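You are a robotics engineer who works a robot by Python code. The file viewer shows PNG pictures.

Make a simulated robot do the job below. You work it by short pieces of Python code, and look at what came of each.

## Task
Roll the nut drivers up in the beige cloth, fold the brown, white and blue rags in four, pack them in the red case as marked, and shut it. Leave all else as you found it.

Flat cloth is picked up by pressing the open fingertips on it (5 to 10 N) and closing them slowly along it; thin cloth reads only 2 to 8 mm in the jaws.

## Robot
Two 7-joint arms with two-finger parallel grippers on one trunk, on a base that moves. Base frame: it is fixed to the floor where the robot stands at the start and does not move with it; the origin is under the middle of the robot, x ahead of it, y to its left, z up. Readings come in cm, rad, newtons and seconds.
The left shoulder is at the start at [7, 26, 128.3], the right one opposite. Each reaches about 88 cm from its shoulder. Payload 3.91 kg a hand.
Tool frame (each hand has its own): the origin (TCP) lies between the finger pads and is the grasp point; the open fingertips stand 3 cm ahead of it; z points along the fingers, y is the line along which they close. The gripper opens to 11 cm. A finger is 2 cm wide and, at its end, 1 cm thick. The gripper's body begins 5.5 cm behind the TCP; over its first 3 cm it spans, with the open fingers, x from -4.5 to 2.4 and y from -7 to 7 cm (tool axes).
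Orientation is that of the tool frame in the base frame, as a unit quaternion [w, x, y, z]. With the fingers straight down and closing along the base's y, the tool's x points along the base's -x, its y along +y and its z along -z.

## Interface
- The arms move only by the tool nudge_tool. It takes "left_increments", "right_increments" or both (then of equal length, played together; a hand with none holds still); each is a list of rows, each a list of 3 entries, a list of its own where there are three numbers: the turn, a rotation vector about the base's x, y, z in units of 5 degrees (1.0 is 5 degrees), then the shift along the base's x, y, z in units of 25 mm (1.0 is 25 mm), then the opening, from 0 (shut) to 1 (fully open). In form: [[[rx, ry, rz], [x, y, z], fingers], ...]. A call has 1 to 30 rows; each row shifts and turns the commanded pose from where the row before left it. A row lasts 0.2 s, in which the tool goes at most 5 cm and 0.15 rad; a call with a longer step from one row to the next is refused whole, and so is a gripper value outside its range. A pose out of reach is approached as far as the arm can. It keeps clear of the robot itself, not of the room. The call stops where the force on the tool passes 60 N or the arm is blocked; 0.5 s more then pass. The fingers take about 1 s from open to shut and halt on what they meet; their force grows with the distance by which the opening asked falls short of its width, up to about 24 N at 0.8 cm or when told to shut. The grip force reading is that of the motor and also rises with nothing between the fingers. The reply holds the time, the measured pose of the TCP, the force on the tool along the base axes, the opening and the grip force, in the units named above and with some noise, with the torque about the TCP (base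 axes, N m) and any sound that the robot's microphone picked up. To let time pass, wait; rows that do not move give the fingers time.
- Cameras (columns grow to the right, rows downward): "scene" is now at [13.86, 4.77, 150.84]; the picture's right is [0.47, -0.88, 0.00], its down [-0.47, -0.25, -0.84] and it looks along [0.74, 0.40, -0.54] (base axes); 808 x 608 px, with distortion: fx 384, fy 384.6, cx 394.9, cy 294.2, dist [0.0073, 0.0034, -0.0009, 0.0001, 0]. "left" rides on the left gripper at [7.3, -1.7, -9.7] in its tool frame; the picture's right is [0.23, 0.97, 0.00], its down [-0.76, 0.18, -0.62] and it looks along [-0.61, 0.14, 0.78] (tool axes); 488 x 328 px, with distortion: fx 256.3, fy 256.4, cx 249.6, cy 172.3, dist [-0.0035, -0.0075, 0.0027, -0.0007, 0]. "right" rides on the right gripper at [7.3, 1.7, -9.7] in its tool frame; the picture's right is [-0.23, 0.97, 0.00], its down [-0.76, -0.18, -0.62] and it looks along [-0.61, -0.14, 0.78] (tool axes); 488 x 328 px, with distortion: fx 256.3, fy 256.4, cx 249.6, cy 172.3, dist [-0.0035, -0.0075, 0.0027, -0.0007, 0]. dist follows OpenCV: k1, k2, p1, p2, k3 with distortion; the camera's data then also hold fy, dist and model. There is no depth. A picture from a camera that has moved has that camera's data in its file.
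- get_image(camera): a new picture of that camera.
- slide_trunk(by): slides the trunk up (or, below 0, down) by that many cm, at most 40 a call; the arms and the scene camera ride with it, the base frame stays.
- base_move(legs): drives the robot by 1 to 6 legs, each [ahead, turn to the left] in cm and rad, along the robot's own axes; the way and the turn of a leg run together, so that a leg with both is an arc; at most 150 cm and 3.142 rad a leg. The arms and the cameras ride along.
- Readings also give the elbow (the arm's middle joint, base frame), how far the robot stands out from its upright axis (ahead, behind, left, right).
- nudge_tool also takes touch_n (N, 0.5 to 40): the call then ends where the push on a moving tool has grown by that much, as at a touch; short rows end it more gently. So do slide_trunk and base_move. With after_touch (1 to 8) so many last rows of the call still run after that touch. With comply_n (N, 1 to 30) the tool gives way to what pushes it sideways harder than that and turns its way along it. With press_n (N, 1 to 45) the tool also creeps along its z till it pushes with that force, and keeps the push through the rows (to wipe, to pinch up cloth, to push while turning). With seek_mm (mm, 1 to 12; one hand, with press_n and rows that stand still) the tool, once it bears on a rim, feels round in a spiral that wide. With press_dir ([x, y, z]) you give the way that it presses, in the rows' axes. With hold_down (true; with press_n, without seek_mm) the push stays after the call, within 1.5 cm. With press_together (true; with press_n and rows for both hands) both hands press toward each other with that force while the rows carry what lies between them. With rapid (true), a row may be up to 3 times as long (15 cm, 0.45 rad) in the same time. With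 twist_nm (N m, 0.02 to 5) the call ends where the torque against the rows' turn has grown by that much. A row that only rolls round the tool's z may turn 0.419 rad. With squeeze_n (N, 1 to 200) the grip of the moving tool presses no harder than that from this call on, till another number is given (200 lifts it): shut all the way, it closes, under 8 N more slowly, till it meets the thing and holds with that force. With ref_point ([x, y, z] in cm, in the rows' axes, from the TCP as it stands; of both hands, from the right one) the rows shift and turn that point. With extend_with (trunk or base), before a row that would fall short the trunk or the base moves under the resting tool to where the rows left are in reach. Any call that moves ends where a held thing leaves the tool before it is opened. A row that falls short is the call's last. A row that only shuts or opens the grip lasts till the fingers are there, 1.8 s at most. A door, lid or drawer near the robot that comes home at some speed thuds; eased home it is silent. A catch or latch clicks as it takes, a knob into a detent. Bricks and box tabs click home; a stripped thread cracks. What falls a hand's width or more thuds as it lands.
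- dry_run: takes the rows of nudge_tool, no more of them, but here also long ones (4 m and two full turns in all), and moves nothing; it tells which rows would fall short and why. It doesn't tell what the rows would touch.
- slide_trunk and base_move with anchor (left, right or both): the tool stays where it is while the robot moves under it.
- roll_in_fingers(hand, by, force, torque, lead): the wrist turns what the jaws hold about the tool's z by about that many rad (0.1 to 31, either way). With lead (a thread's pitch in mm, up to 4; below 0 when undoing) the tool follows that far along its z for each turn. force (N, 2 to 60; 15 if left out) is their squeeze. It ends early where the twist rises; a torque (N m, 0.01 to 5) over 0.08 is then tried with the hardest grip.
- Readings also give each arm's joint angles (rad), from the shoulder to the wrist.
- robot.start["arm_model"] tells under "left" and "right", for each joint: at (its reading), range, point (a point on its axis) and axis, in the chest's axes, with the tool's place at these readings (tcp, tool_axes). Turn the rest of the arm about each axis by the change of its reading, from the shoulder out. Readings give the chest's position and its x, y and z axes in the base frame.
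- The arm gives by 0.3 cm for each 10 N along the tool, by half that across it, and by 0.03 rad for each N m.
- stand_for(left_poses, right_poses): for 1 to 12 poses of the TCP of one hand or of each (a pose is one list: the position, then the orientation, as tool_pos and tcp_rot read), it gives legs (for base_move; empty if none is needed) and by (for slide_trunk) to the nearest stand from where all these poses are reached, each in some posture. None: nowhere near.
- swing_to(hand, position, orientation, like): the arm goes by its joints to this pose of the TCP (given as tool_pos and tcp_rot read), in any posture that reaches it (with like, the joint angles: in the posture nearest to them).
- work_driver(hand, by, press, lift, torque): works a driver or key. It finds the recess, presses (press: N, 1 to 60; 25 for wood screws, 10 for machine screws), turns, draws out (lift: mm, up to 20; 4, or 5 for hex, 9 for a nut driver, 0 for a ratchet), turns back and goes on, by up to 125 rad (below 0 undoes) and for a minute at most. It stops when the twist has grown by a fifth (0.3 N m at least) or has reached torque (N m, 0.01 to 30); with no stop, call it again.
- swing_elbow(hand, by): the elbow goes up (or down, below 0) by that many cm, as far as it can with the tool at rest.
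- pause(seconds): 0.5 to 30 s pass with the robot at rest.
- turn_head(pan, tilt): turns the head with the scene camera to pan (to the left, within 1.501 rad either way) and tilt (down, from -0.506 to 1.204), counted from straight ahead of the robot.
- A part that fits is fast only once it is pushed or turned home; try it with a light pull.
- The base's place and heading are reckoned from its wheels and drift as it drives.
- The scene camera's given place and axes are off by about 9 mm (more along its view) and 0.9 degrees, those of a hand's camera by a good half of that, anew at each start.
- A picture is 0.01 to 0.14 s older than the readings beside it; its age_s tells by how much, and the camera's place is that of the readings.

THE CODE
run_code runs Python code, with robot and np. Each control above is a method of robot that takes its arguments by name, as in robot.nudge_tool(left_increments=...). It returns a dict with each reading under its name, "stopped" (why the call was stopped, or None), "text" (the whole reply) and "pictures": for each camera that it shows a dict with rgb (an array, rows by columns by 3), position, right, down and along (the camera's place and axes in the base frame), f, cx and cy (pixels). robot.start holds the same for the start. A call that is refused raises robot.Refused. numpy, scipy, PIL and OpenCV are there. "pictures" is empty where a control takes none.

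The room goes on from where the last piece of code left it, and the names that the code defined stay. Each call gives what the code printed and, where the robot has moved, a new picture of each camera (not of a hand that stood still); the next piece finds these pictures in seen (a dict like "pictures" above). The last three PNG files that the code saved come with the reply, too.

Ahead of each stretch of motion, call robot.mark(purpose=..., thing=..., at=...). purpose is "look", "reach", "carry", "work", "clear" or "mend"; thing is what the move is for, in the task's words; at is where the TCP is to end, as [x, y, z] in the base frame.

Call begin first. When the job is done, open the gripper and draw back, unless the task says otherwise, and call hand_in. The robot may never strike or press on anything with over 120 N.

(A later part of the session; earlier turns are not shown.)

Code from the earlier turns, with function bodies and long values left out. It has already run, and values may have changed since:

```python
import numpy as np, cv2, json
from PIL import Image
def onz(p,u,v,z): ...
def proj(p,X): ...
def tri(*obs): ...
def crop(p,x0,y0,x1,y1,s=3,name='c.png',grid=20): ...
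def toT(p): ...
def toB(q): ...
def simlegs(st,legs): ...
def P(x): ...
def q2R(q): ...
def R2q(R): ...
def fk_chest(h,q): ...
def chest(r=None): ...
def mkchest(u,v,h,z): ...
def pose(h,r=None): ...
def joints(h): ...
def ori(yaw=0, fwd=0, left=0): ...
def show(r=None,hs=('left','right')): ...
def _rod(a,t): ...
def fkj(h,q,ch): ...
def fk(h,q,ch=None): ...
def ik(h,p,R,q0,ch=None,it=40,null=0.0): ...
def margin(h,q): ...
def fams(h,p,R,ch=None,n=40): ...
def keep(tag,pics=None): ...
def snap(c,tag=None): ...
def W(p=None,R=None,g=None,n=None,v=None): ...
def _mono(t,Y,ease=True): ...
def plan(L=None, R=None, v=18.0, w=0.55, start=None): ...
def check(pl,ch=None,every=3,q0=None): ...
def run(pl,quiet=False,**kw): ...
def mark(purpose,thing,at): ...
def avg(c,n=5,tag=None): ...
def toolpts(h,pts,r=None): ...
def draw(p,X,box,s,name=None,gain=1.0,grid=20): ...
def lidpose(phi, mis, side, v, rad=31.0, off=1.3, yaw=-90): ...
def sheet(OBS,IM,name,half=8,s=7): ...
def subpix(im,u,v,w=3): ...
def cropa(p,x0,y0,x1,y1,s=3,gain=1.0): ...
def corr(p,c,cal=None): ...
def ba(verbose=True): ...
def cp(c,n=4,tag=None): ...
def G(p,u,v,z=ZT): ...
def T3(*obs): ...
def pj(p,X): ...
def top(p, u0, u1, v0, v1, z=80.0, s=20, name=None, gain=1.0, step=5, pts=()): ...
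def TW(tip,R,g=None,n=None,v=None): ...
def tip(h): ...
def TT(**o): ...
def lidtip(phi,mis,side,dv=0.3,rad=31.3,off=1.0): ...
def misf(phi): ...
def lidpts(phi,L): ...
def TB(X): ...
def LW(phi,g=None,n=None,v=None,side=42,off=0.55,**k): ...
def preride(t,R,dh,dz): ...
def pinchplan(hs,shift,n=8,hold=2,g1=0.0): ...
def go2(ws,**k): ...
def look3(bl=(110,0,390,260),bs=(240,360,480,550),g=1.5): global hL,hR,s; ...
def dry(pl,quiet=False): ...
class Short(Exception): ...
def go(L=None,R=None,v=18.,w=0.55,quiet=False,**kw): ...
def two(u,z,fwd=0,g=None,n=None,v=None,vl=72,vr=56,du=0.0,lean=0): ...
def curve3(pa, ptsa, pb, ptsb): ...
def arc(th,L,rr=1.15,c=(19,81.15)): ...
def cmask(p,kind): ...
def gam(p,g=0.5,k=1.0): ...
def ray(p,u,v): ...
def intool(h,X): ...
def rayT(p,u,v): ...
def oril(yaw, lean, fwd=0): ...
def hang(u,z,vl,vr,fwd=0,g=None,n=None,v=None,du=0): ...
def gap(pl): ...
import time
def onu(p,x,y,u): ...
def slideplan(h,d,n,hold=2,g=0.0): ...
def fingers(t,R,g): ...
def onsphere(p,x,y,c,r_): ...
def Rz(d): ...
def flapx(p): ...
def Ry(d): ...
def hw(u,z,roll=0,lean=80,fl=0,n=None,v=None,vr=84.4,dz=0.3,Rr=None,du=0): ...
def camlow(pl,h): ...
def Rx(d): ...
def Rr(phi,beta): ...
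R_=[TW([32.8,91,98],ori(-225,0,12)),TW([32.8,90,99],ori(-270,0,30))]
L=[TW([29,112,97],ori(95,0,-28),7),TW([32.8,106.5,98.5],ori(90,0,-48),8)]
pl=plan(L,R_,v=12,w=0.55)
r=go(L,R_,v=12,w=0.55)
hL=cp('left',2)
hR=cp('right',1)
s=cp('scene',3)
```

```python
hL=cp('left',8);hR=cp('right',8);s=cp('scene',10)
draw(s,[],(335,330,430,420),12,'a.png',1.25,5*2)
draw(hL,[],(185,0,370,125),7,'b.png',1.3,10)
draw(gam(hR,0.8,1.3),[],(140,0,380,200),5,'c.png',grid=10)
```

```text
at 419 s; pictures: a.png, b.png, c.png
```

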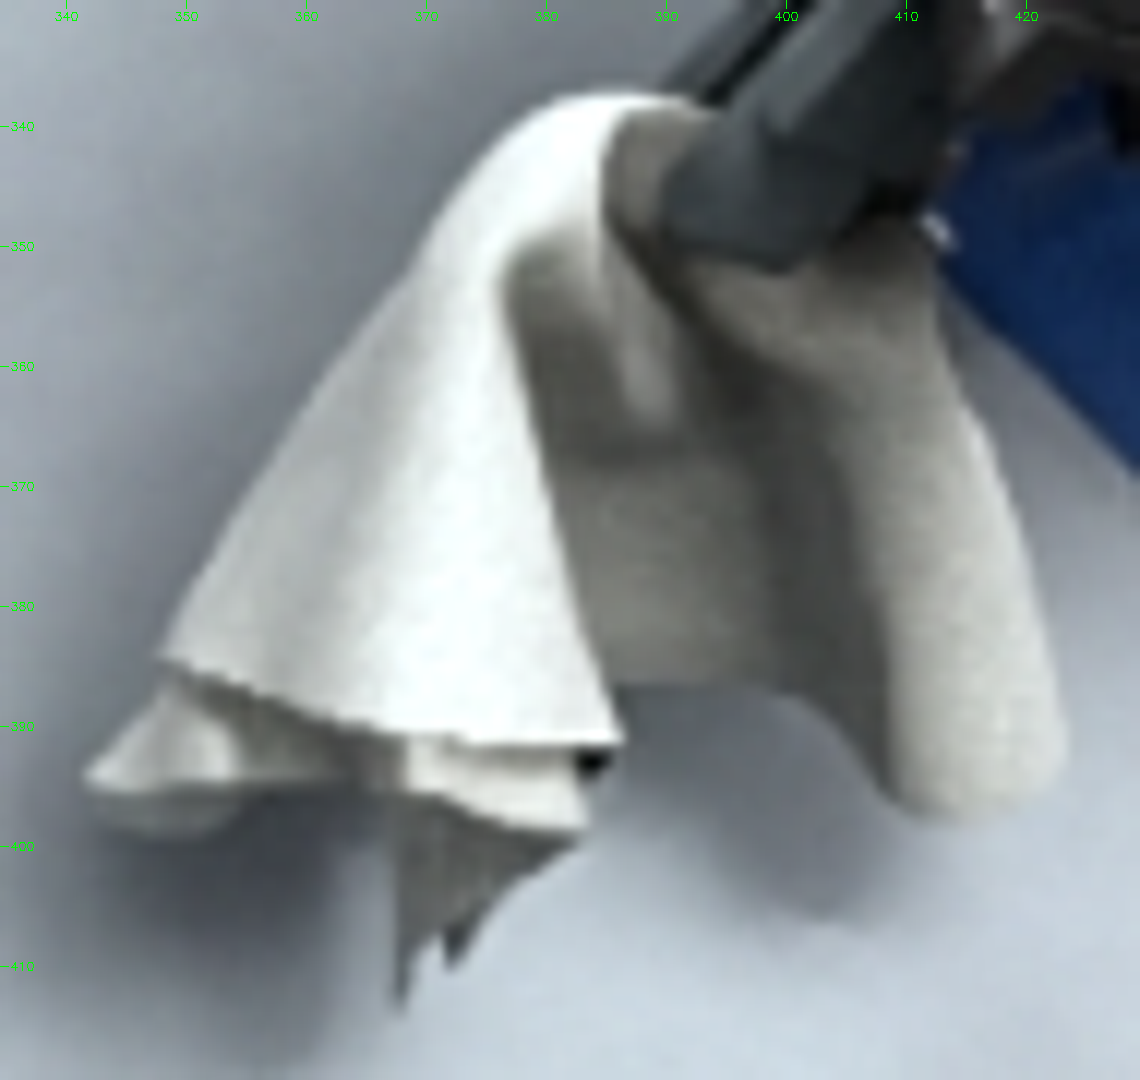

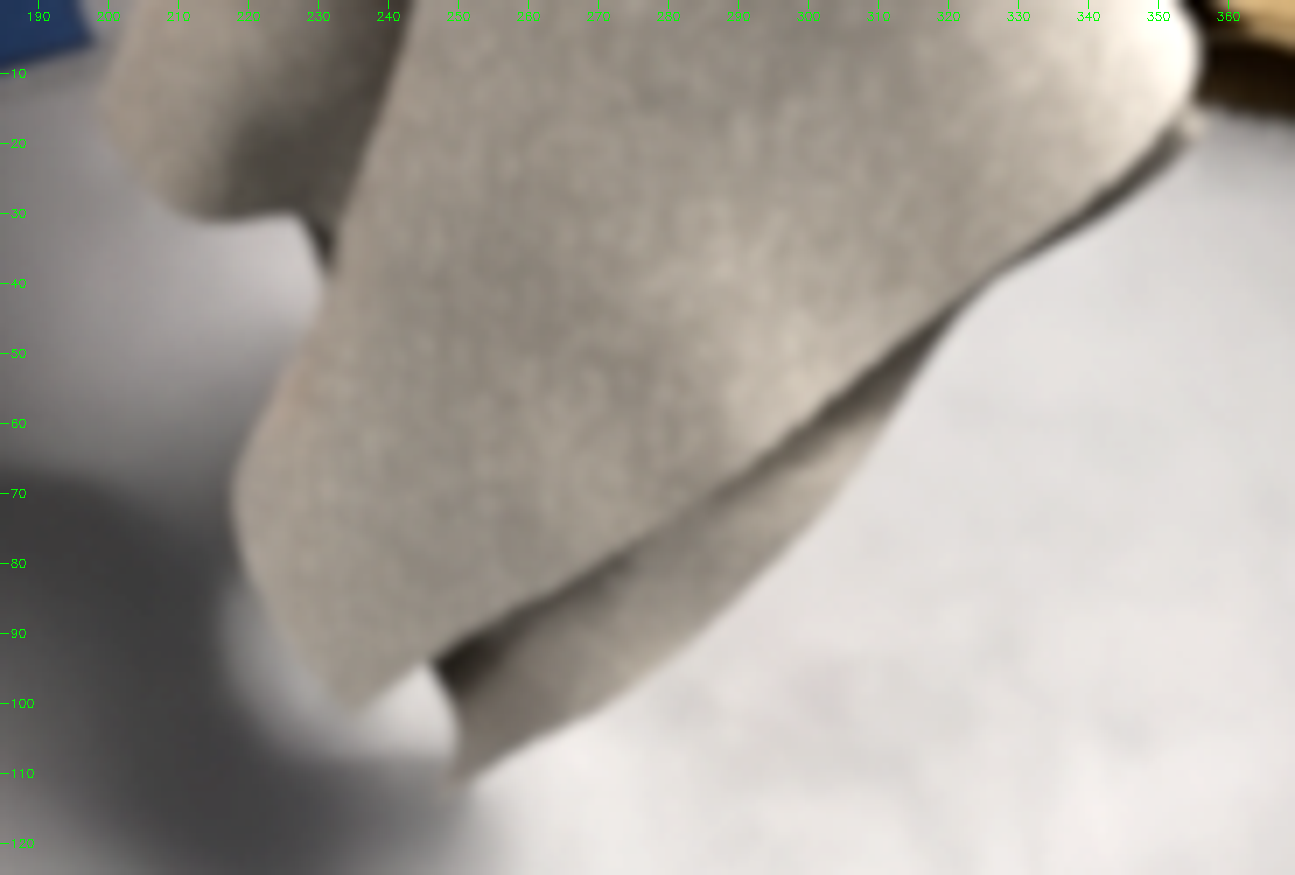

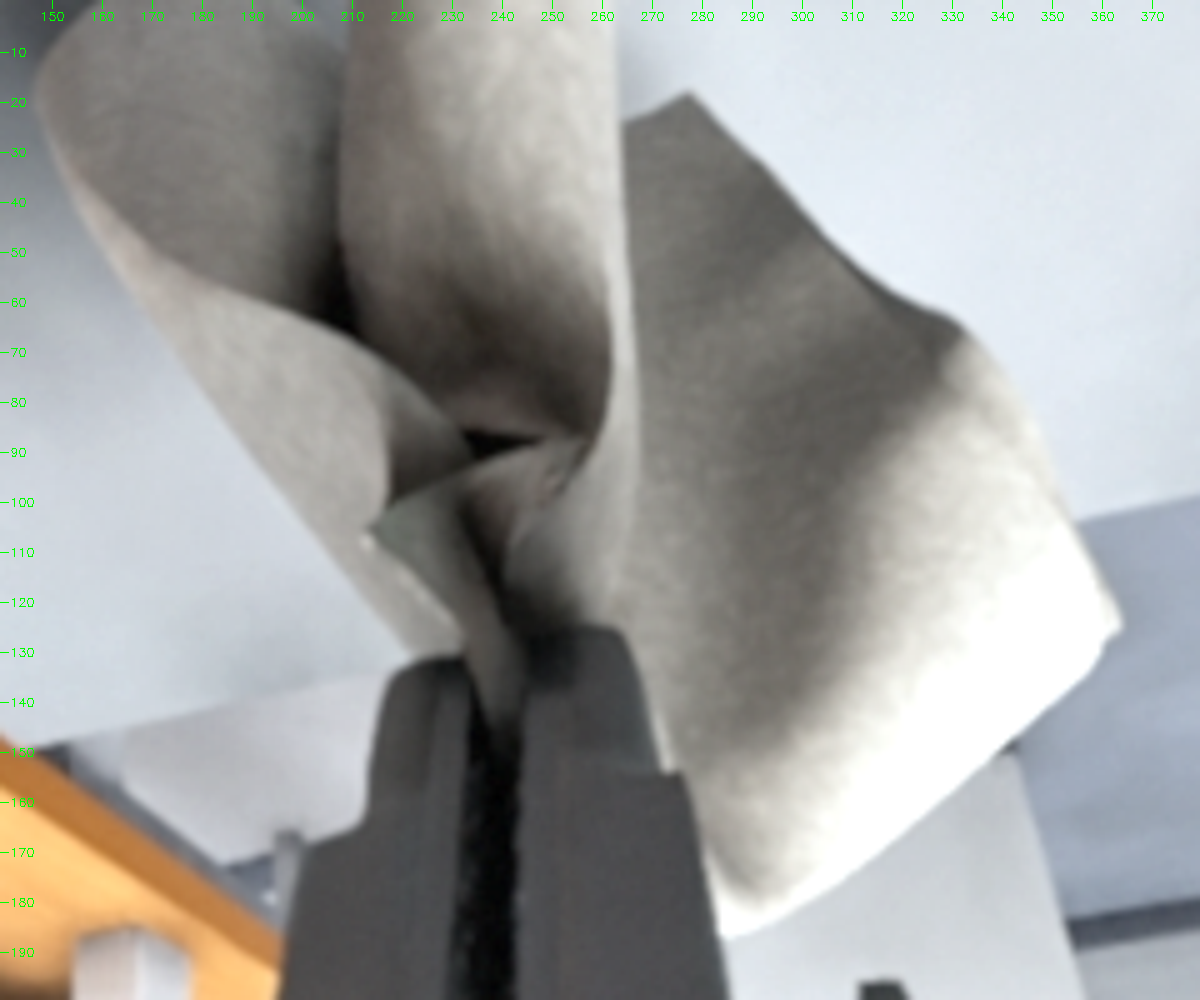

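```python
for a in [(368,413.5),(372.5,410)]: print(T3((s,*a),(hR,278,18)))
print('wrap outer',T3((s,386,391),(hL,355,12)),T3((s,386,391),(hR,360,133)),'inner',T3((s,383.5,399),(hR,364,125)),T3((s,383.5,399),(hR,331,65)),T3((s,383.5,399),(hL,356,18)))
fr=curve3(hL,[(350,20),(338,30),(325,39),(308,53),(290,67),(262,85),(235,101)],s,[(386,391),(378,391.5),(372,391),(366,389.8),(360,388.5),(354,386.5),(348,384.3)]);print(fr)
print(curve3(hL,[(345,26),(325,40),(308,62),(290,86),(270,101),(249,112)],s,[(383.5,399),(376,398),(370,396),(360,394.5),(352,395.5),(342,394)]))
t0=tip('right');print(t0,[np.linalg.norm(np.array(f[0])-t0).round(1) for f in fr])
```

```text
(array([29.14, 94.86, 84.3 ]), [0.02, 0.02])
(array([29.22, 94.03, 85.35]), [0.03, 0.03])
wrap outer (array([25.72, 92.1 , 96.33]), [0.79, 0.79]) (array([25.87, 91.88, 98.34]), [0.65, 0.65]) inner (array([25.21, 92.37, 97.52]), [0.8, 0.8]) (array([26.78, 92.02, 93.39]), [0.06, 0.06]) (array([25.08, 92.29, 95.64]), [0.46, 0.46])
[([26.2, 94.8, 97.3], 0.0), ([26.8, 95.3, 96.6], 0.0), ([27.4, 95.6, 95.7], 0.0), ([28.3, 96.4, 94.6], 0.0), ([29.4, 97.3, 93.5], 0.0), ([31.3, 97.9, 90.7], 0.04), ([33.5, 98.4, 87.0], 0.11)]
[([25.9, 94.1, 95.9], 0.0), ([26.9, 94.6, 94.4], 0.0), ([27.8, 96.2, 93.2], 0.01), ([28.7, 98.0, 91.7], 0.0), ([30.1, 99.0, 89.7], 0.01), ([31.7, 99.3, 86.9], 0.02)]
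[32.82727993 89.95454455 98.98169731] [np.float64(8.4), np.float64(8.4), np.float64(8.5), np.float64(9.0), np.float64(9.8), np.float64(11.6), np.float64(14.7)]
at 419 s; pictures: none, as the robot has not moved
```

```python
mark('mend','white rag',[30.5,99,99])
R_=[TW([33.5,89.5,99],Rz(-55)@ori(-270,0,28))]
L=[TW([31,102.5,102],ori(90,0,-40),7)]
pl=plan(L,R_,v=10,w=0.45);check(pl)
r=go(L,R_,v=10,w=0.45)
time.sleep(1.0)
hL=cp('left',4);hR=cp('right',2);s=cp('scene',6)
draw(s,[],(310,300,430,420),9,'a.png',1.2,10)
Image.fromarray(np.hstack([draw(hL,[],(130,0,370,220),4,gain=1.3,grid=10),draw(hR,[],(140,0,380,220),4,gain=1.3,grid=10)])).save('b.png')
```

```text
left rows 11 worst (np.float64(0.0), 11) min margin 0.48 q end [ 1.5   0.83 -1.58  2.03 -0.87  0.15 -1.87] elbow [ 17. 142. 125.] [ 20. 145. 126.]
right rows 11 worst (np.float64(0.0), 11) min margin 0.29 q end [ 1.63  0.22 -1.73  1.98 -1.17 -0.44  2.61] elbow [ 24.  53. 125.] [ 25.  59. 130.]
t 422.1 stopped None base [-17.8  92.3] -0.052 chest z 128.18
left [ 30.95 104.37 104.29] z [-0.   -0.65 -0.76] y [-1.  0.  0.] F [ 0.1 -0.3 -0.5] open 7.06 gf 0.1 q [ 1.7   0.81 -1.91  2.04 -0.64  0.18 -1.83] elb [ 20. 142. 131.]
right [ 32.36  88.68 101.64] z [ 0.39  0.27 -0.88] y [-0.57  0.82 -0.  ] F [1.3 0.7 1.4] open 0.37 gf 24.0 q [ 1.58  0.23 -1.67  1.98 -1.23 -0.46  2.59] elb [ 25.  58. 128.]
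["left joints allow a turn about the tool's z of: [1.222, -4.887]", "right joints allow a turn about the tool's z of: [0.349, -5.76]"]
at 423 s; pictures: scene, right, left, a.png, b.png
```

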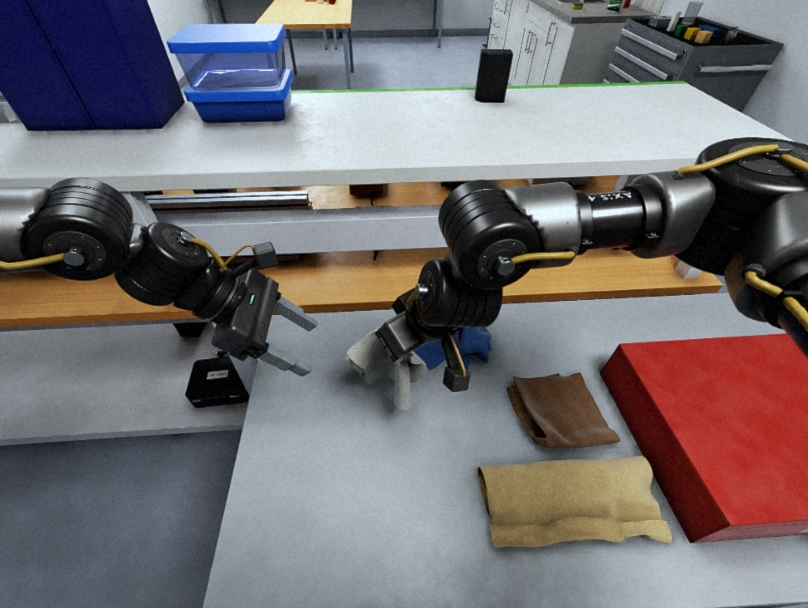

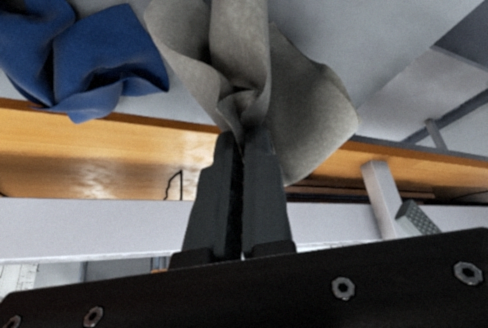

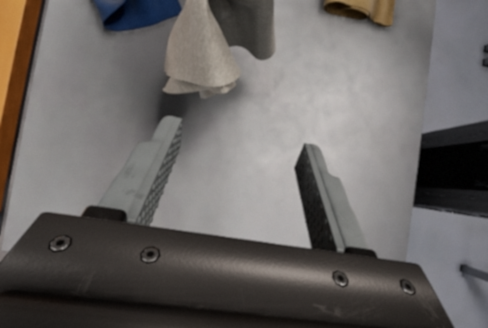

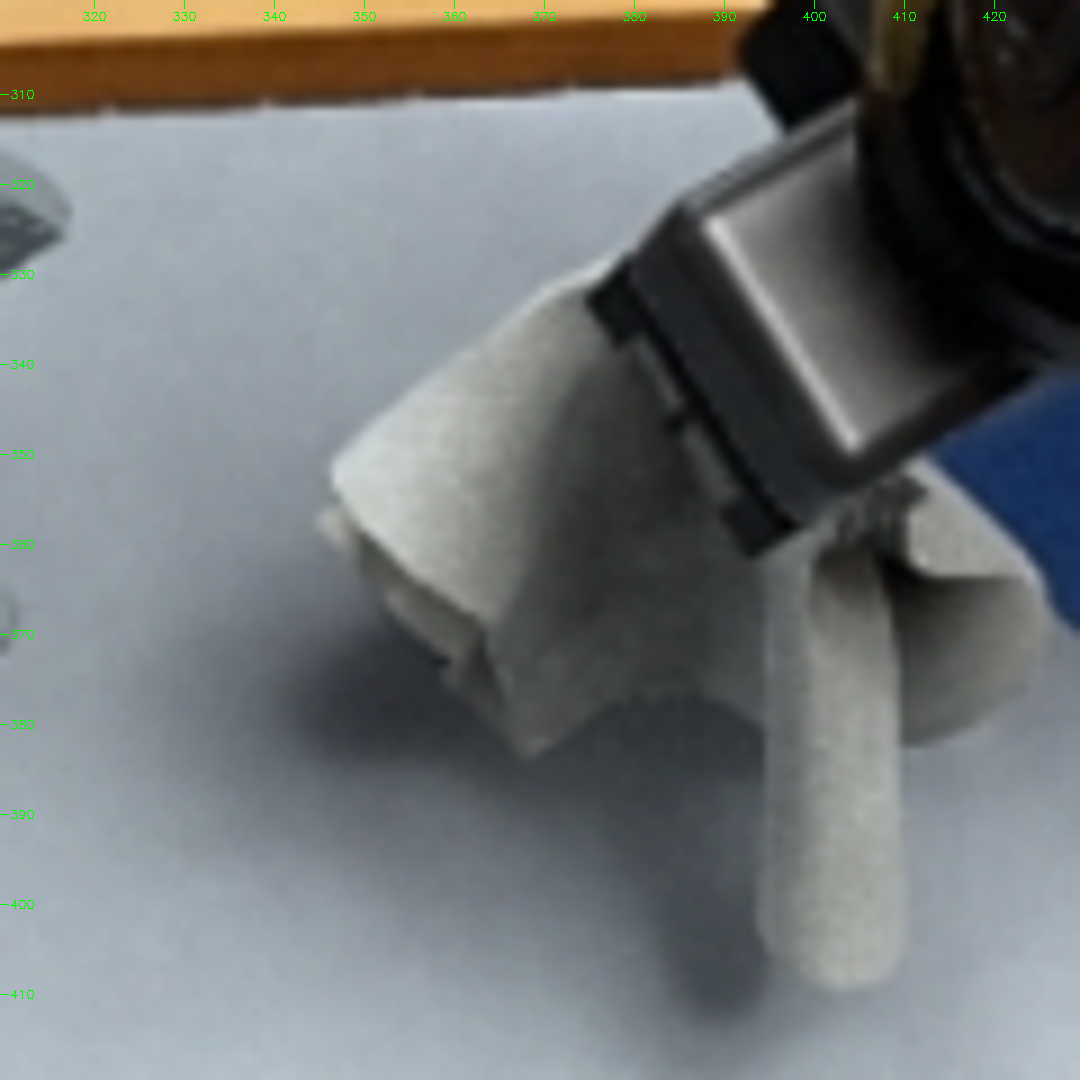

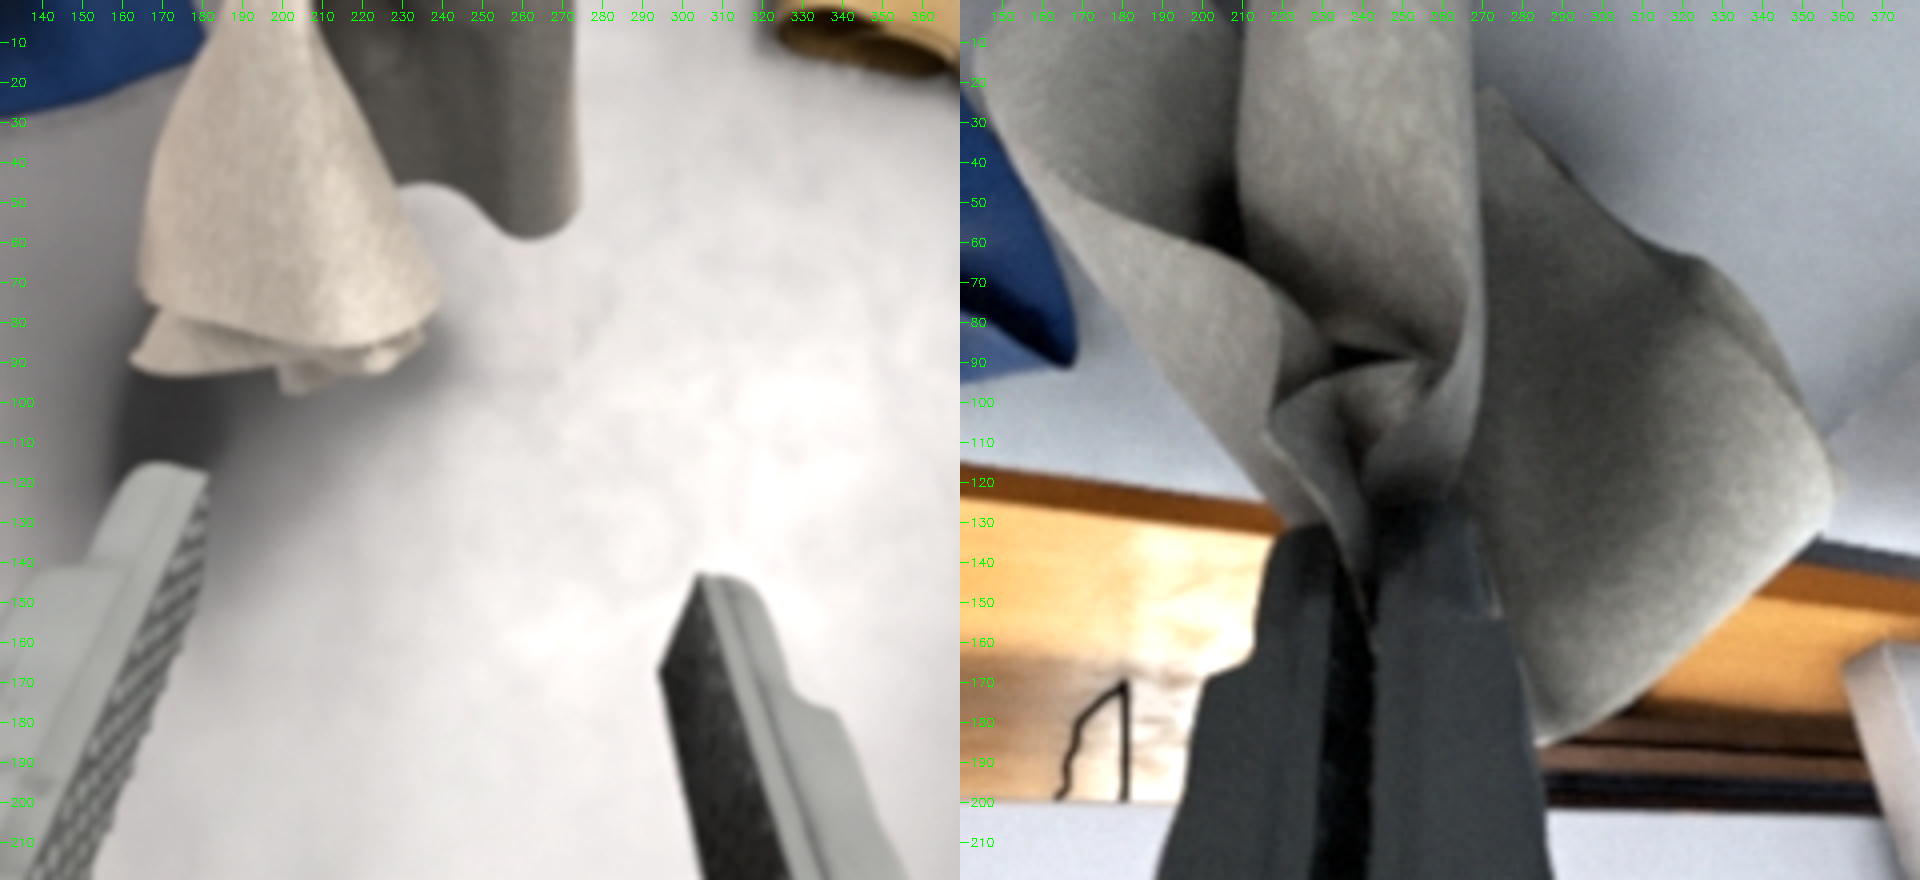

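```python
print(T3((s,346.3,352),(hR,357,131)))
print(curve3(hL,[(240,74),(232,82),(220,86),(205,85),(190,81),(175,77),(165,73)],s,[(363,369),(356,363),(350,358),(346.3,352),(350,347),(356,343),(362,340)]))
print(curve3(s,[(346.5,352),(350,358),(356,363),(363,369),(365.5,377),(368,383)],hR,[(357,131),(357,117),(346,95),(333,80),(322,68),(300,52),(272,22)]))
print(curve3(s,[(352,346),(360,340),(370,332.5),(376,329)],hR,[(357,131),(340,147),(320,164),(300,178),(285,186)]))
```

```text
(array([33.16, 97.74, 97.3 ]), [0.12, 0.12])
[([31.7, 95.9, 96.0], 0.0), ([32.2, 97.1, 97.0], 0.03), ([33.1, 97.2, 95.9], 0.0), ([34.3, 97.6, 96.4], 0.01), ([35.6, 97.3, 95.6], 0.01), ([37.1, 96.8, 94.3], 0.01), ([38.3, 96.3, 93.3], 0.01)]
[([33.1, 97.7, 97.3], 0.12), ([32.3, 97.1, 97.0], 0.01), ([31.7, 96.2, 96.5], 0.0), ([31.5, 95.2, 95.0], 0.0), ([34.3, 95.1, 88.2], 0.01), ([35.7, 94.9, 83.8], 0.01)]
[([33.9, 96.8, 98.1], 0.01), ([34.2, 95.4, 99.1], 0.01), ([34.8, 93.8, 100.1], 0.01), ([35.1, 92.8, 100.6], 0.0)]
at 423 s; pictures: none, as the robot has not moved
```

```python
RL=Rz(18)@ori(90,6,-40);print(RL.round(2))
crown=np.array([33.4,96.7,98.0]);t1=crown+2.5*RL[:,2];print(t1)
mark('mend','white rag',t1-3*RL[:,2])
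L=[TW(t1-5*RL[:,2],RL,7.2),TW(t1,RL,7.0,n=3)]
r=go(L,None,v=10,w=0.5)
hL=cp('left',3);s=cp('scene',3)
draw(s,[],(290,290,430,420),7,'a.png',1.2,10)
draw(hL,[],(130,0,370,230),4,'b.png',gain=1.3,grid=10)
```

```text
[[ 0.2  -0.94  0.29]
 [-0.74 -0.34 -0.58]
 [ 0.64 -0.1  -0.76]]
[34.12445745 95.24891495 96.09749807]
t 424.9 stopped None base [-17.8  92.3] -0.052 chest z 128.18
left [33.34 97.02 98.37] z [ 0.29 -0.58 -0.76] y [-0.94 -0.34 -0.1 ] F [-0.2 -0.7 -0.8] open 7.06 gf 0.1 q [ 1.53  0.6  -1.89  2.04 -0.57 -0.38 -1.56] elb [ 24. 135. 126.]
["left joints allow a turn about the tool's z of: [1.571, -4.538]"]
at 425 s; pictures: scene, left, a.png, b.png
```

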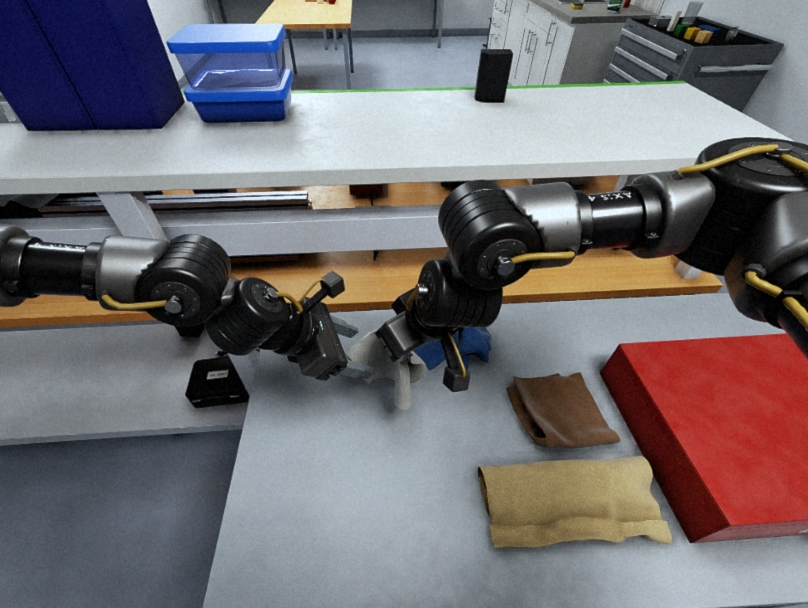

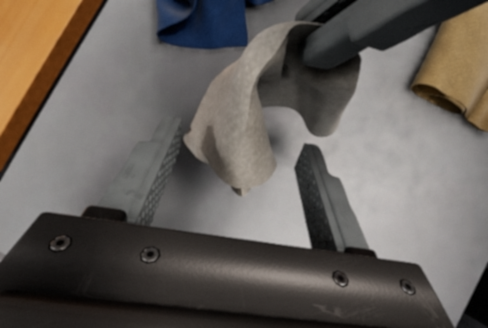

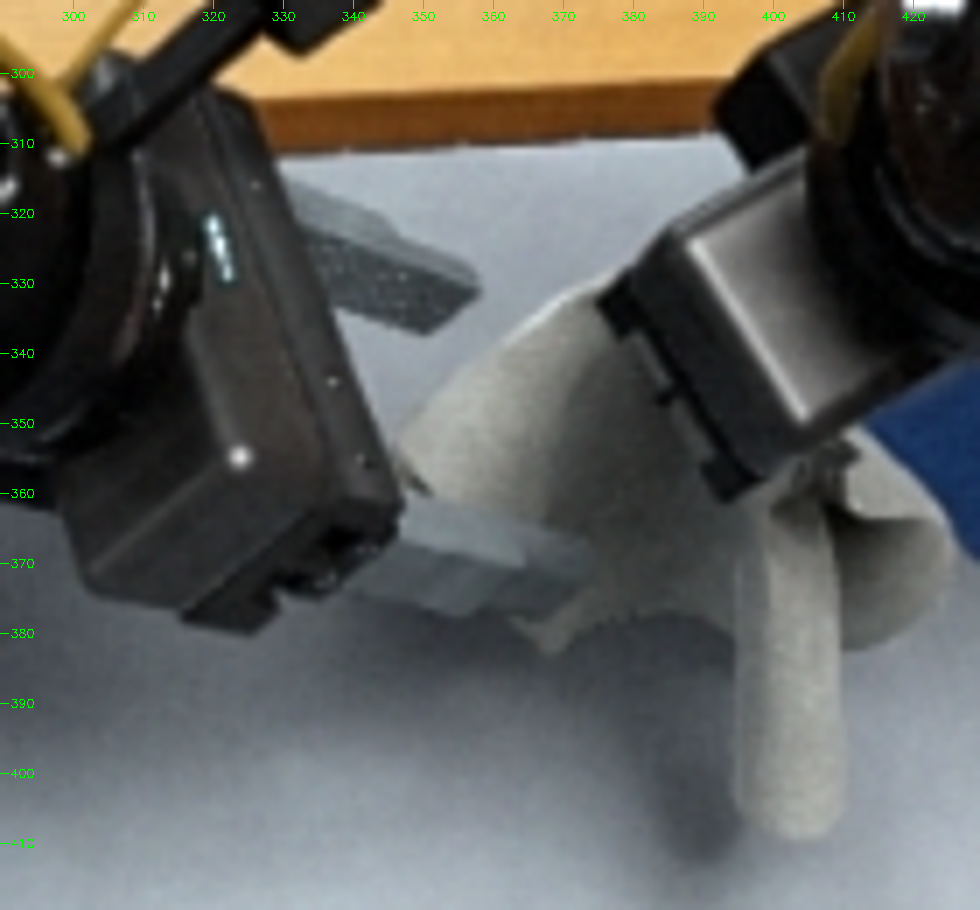

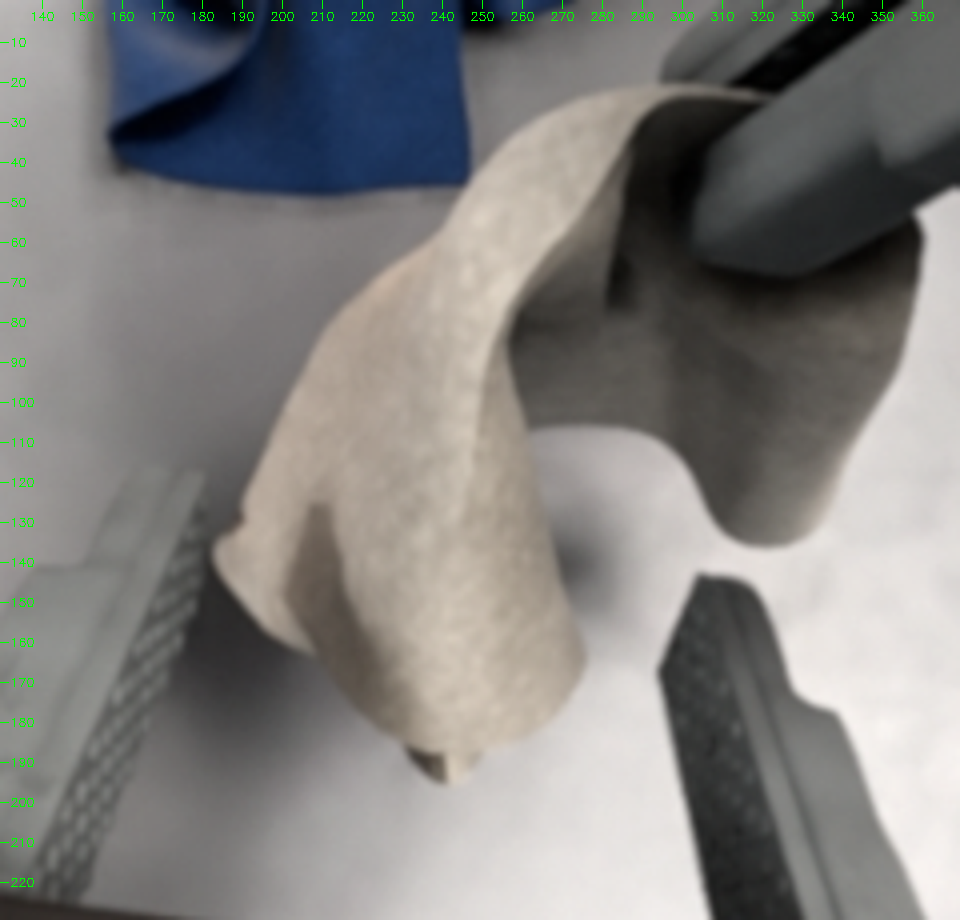

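```python
t2=t1+0.5*RL[:,2]
r=go([TW(t2,RL,4.5,n=2),TW(t2,RL,0,n=5),W(n=2)],None,v=10,w=0.5)
hL=cp('left',2);a=draw(hL,[],(130,0,370,230),3,gain=1.3,grid=10);Image.fromarray(a).save('b.png')
print(np.linalg.norm(tip('left')-tip('right')))
L=[TW([35.5,96.5,98.5],ori(90,0,-18))];R_=[TW([35.5,88.5,98.8],ori(-270,0,16))]
pl=plan(L,R_,v=10,w=0.45);check(pl);print(gap(pl));dry(pl)
```

```text
t 428.0 stopped None base [-17.8  92.3] -0.052 chest z 128.18
left [33.38 96.7  98.  ] z [ 0.29 -0.58 -0.76] y [-0.94 -0.34 -0.1 ] F [-0.  -0.5 -0.8] open 0.44 gf 22.5 q [ 1.52  0.59 -1.89  2.03 -0.56 -0.38 -1.57] elb [ 25. 135. 125.]
["left joints allow a turn about the tool's z of: [1.571, -4.712]"]
6.420610014071545
left rows 11 worst (np.float64(0.0), 11) min margin 0.39 q end [ 1.66  0.38 -1.78  1.73 -1.07  0.11 -1.72] elbow [ 24. 127. 125.] [ 27. 135. 131.]
right rows 11 worst (np.float64(0.0), 11) min margin 0.27 q end [ 1.7   0.2  -1.82  1.59 -1.07  0.18  1.38] elbow [ 25.  57. 129.] [ 25.  59. 132.]
[6.4 6.4 6.5 6.5 6.6 6.7 6.9 7.1 7.3 7.6 7.8 8. ]
DRY(x1): ['every row is in reach']
at 428 s; pictures: scene, left, b.png
```

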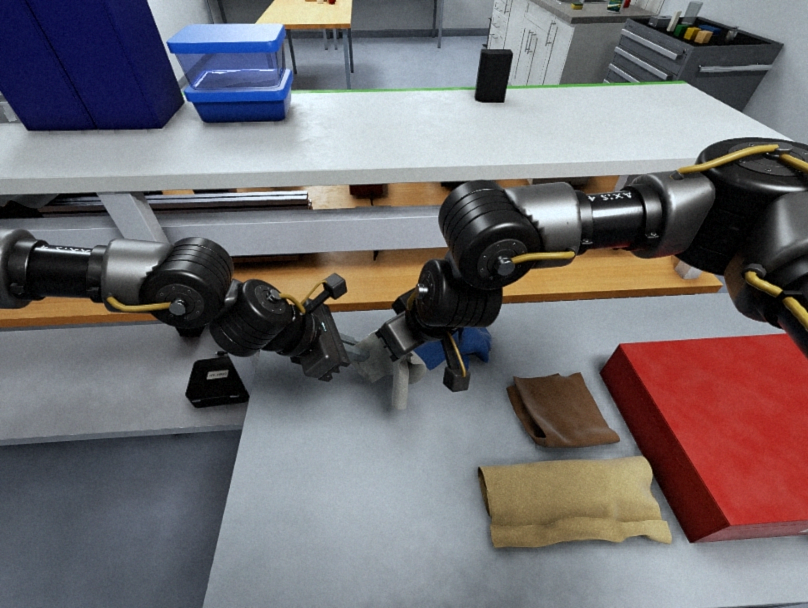

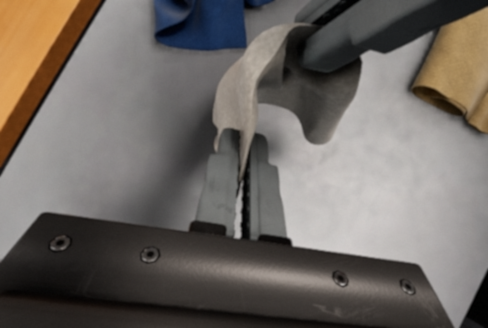

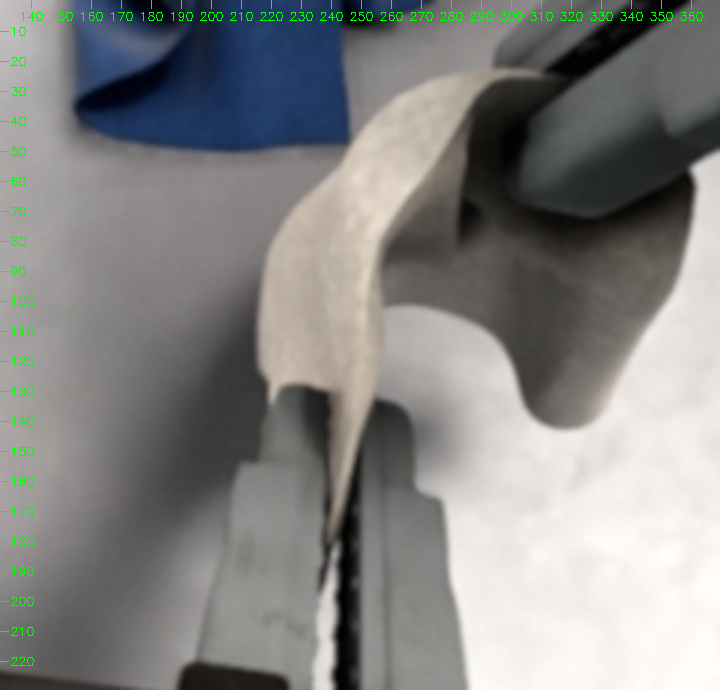

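```python
L=[TW([35,96.3,97.6],ori(90,0,-18))];R_=[TW([35,88.6,98.9],ori(-270,0,16))]
r=go(L,R_,v=10,w=0.45)
hL=cp('left',2);hR=cp('right',2);s=cp('scene',3)
draw(s,[],(310,300,450,420),8,'a.png',1.2,10)
Image.fromarray(np.hstack([draw(hL,[],(130,0,370,220),3,gain=1.3),draw(hR,[],(140,0,380,220),3,gain=1.3)])).save('b.png')
```

```text
t 431.3 stopped None base [-17.8  92.3] -0.052 chest z 128.05
left [ 35.04  97.21 100.51] z [ 0.   -0.31 -0.95] y [-1.  0. -0.] F [ 0.4 -0.2 -0.7] open 0.44 gf 22.5 q [ 1.75  0.36 -1.96  1.76 -0.91  0.14 -1.66] elb [ 27. 127. 133.]
right [ 34.97  87.76 101.87] z [-0.    0.27 -0.96] y [-1. -0.  0.] F [0.8 0.9 0.4] open 0.37 gf 24.0 q [ 1.65  0.21 -1.72  1.59 -1.16  0.14  1.36] elb [ 25.  59. 131.]
["left joints allow a turn about the tool's z of: [1.396, -4.712]", "right joints allow a turn about the tool's z of: [1.745, -4.712]"]
at 432 s; pictures: scene, right, left, a.png, b.png
```

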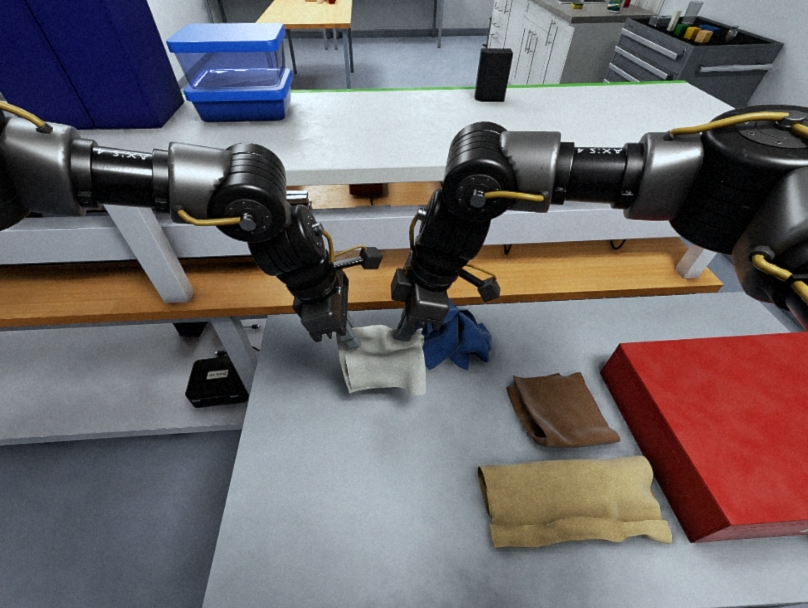

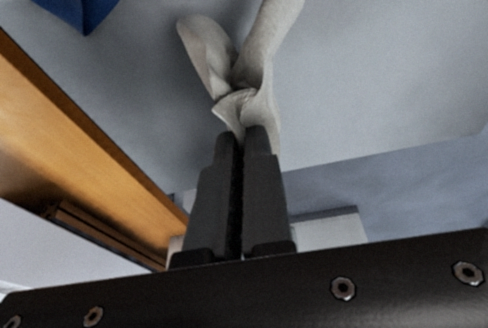

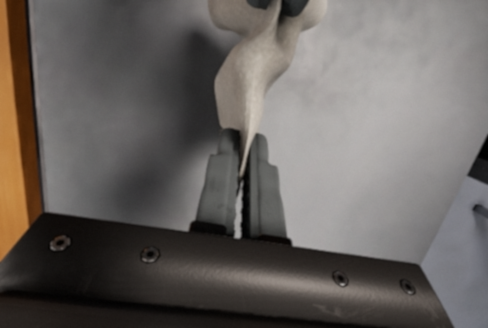

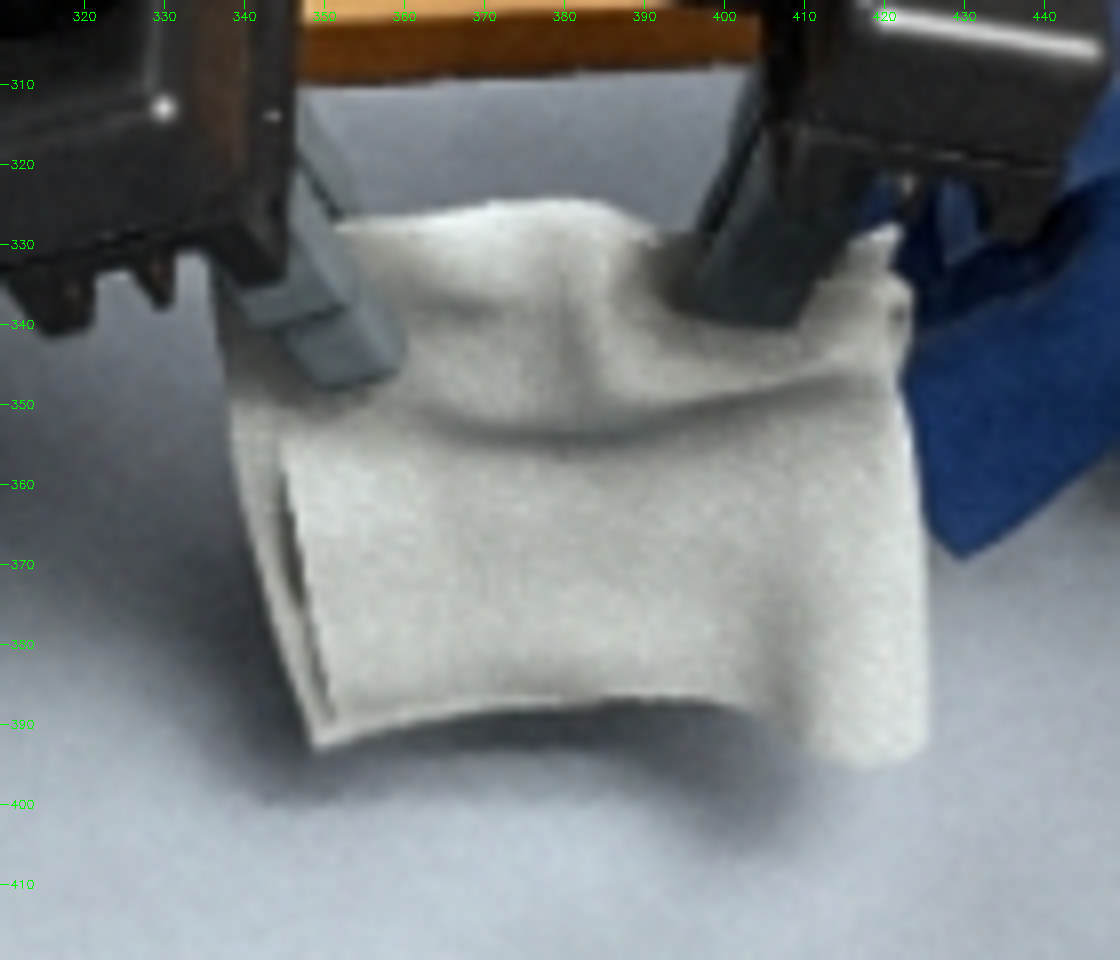

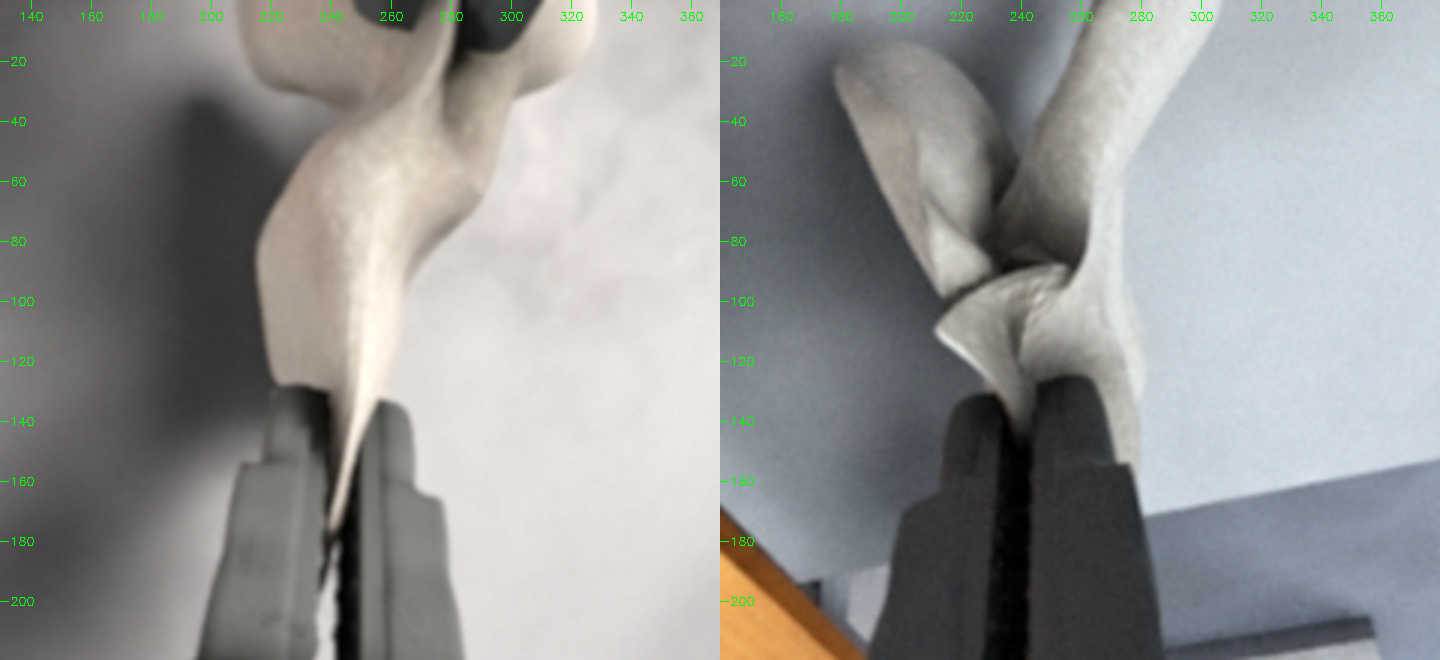

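```python
mark('carry','white rag',[24,72.5,84.3])
def pair(u,z,vl,fw,n=None,v=None,du=0,dz=1.6,sp=8.4,g=None): return TW([u,vl,z],ori(90,fw,-18),g,n,v),TW([u+du,vl-sp,z+dz],ori(-270,fw,16),g,n,v)
ws=[pair(35.5,97,85,0),pair(37.5,95,81.9,2,v=8),pair(38.3,92.6,81.8,4,n=3),pair(37.3,90.5,81.8,6,n=3,du=-0.2),pair(33.7,88.2,81.8,11,n=4,du=-0.6,dz=1.5),pair(28.3,83.7,81.8,18,n=5,du=-1.2,dz=0.9),pair(26.0,81.8,81.8,22,n=3,du=-1.7,dz=0)]
pl=plan([w[0] for w in ws],[w[1] for w in ws],v=12,w=0.5);check(pl);print(gap(pl))
r=go2(ws,v=12,w=0.5)
hL=cp('left',2);hR=cp('right',2);s=cp('scene',3)
top(s,15,48,55,95,80.8,26,'a.png',1.1)
Image.fromarray(np.hstack([draw(hL,[],(0,0,330,220),3,gain=1.3),draw(hR,[],(0,0,330,220),3,gain=1.3)])).save('b.png')
```

```text
left rows 27 worst (np.float64(0.0), 27) min margin 0.38 q end [ 1.18 -0.01 -1.82  1.72 -1.05 -0.84 -1.56] elbow [ 25. 112. 113.] [ 29. 127. 133.]
right rows 27 worst (np.float64(0.0), 27) min margin 0.33 q end [ 1.03  0.76 -1.67  2.13 -0.81 -0.8   0.92] elbow [ 12.  41. 113.] [ 25.  59. 132.]
[7.8 7.9 8.1 8.2 8.4 8.5 8.6 8.6 8.6 8.6 8.6 8.6 8.6 8.6 8.6 8.6 8.6 8.6
 8.6 8.6 8.6 8.5 8.5 8.5 8.5 8.5 8.5 8.6]
t 437.8 stopped None base [-17.8  92.3] -0.052 chest z 128.02
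left [24.8  82.64 84.36] z [ 0.37 -0.3  -0.88] y [-0.93 -0.06 -0.37] F [-0.4 -3.1 -1. ] open 0.44 gf 22.3 q [ 1.41 -0.14 -2.15  1.74 -0.82 -0.71 -1.33] elb [ 27. 108. 120.]
right [23.18 72.65 84.5 ] z [ 0.37  0.27 -0.89] y [-0.93  0.05 -0.37] F [2.  3.3 3.3] open 0.37 gf 24.4 q [ 1.2   0.73 -1.93  2.14 -0.65 -0.78  0.96] elb [ 15.  41. 116.]
["left joints allow a turn about the tool's z of: [1.92, -6.283]", "right joints allow a turn about the tool's z of: [2.094, -4.014]"]
at 438 s; pictures: scene, right, left, a.png, b.png
```

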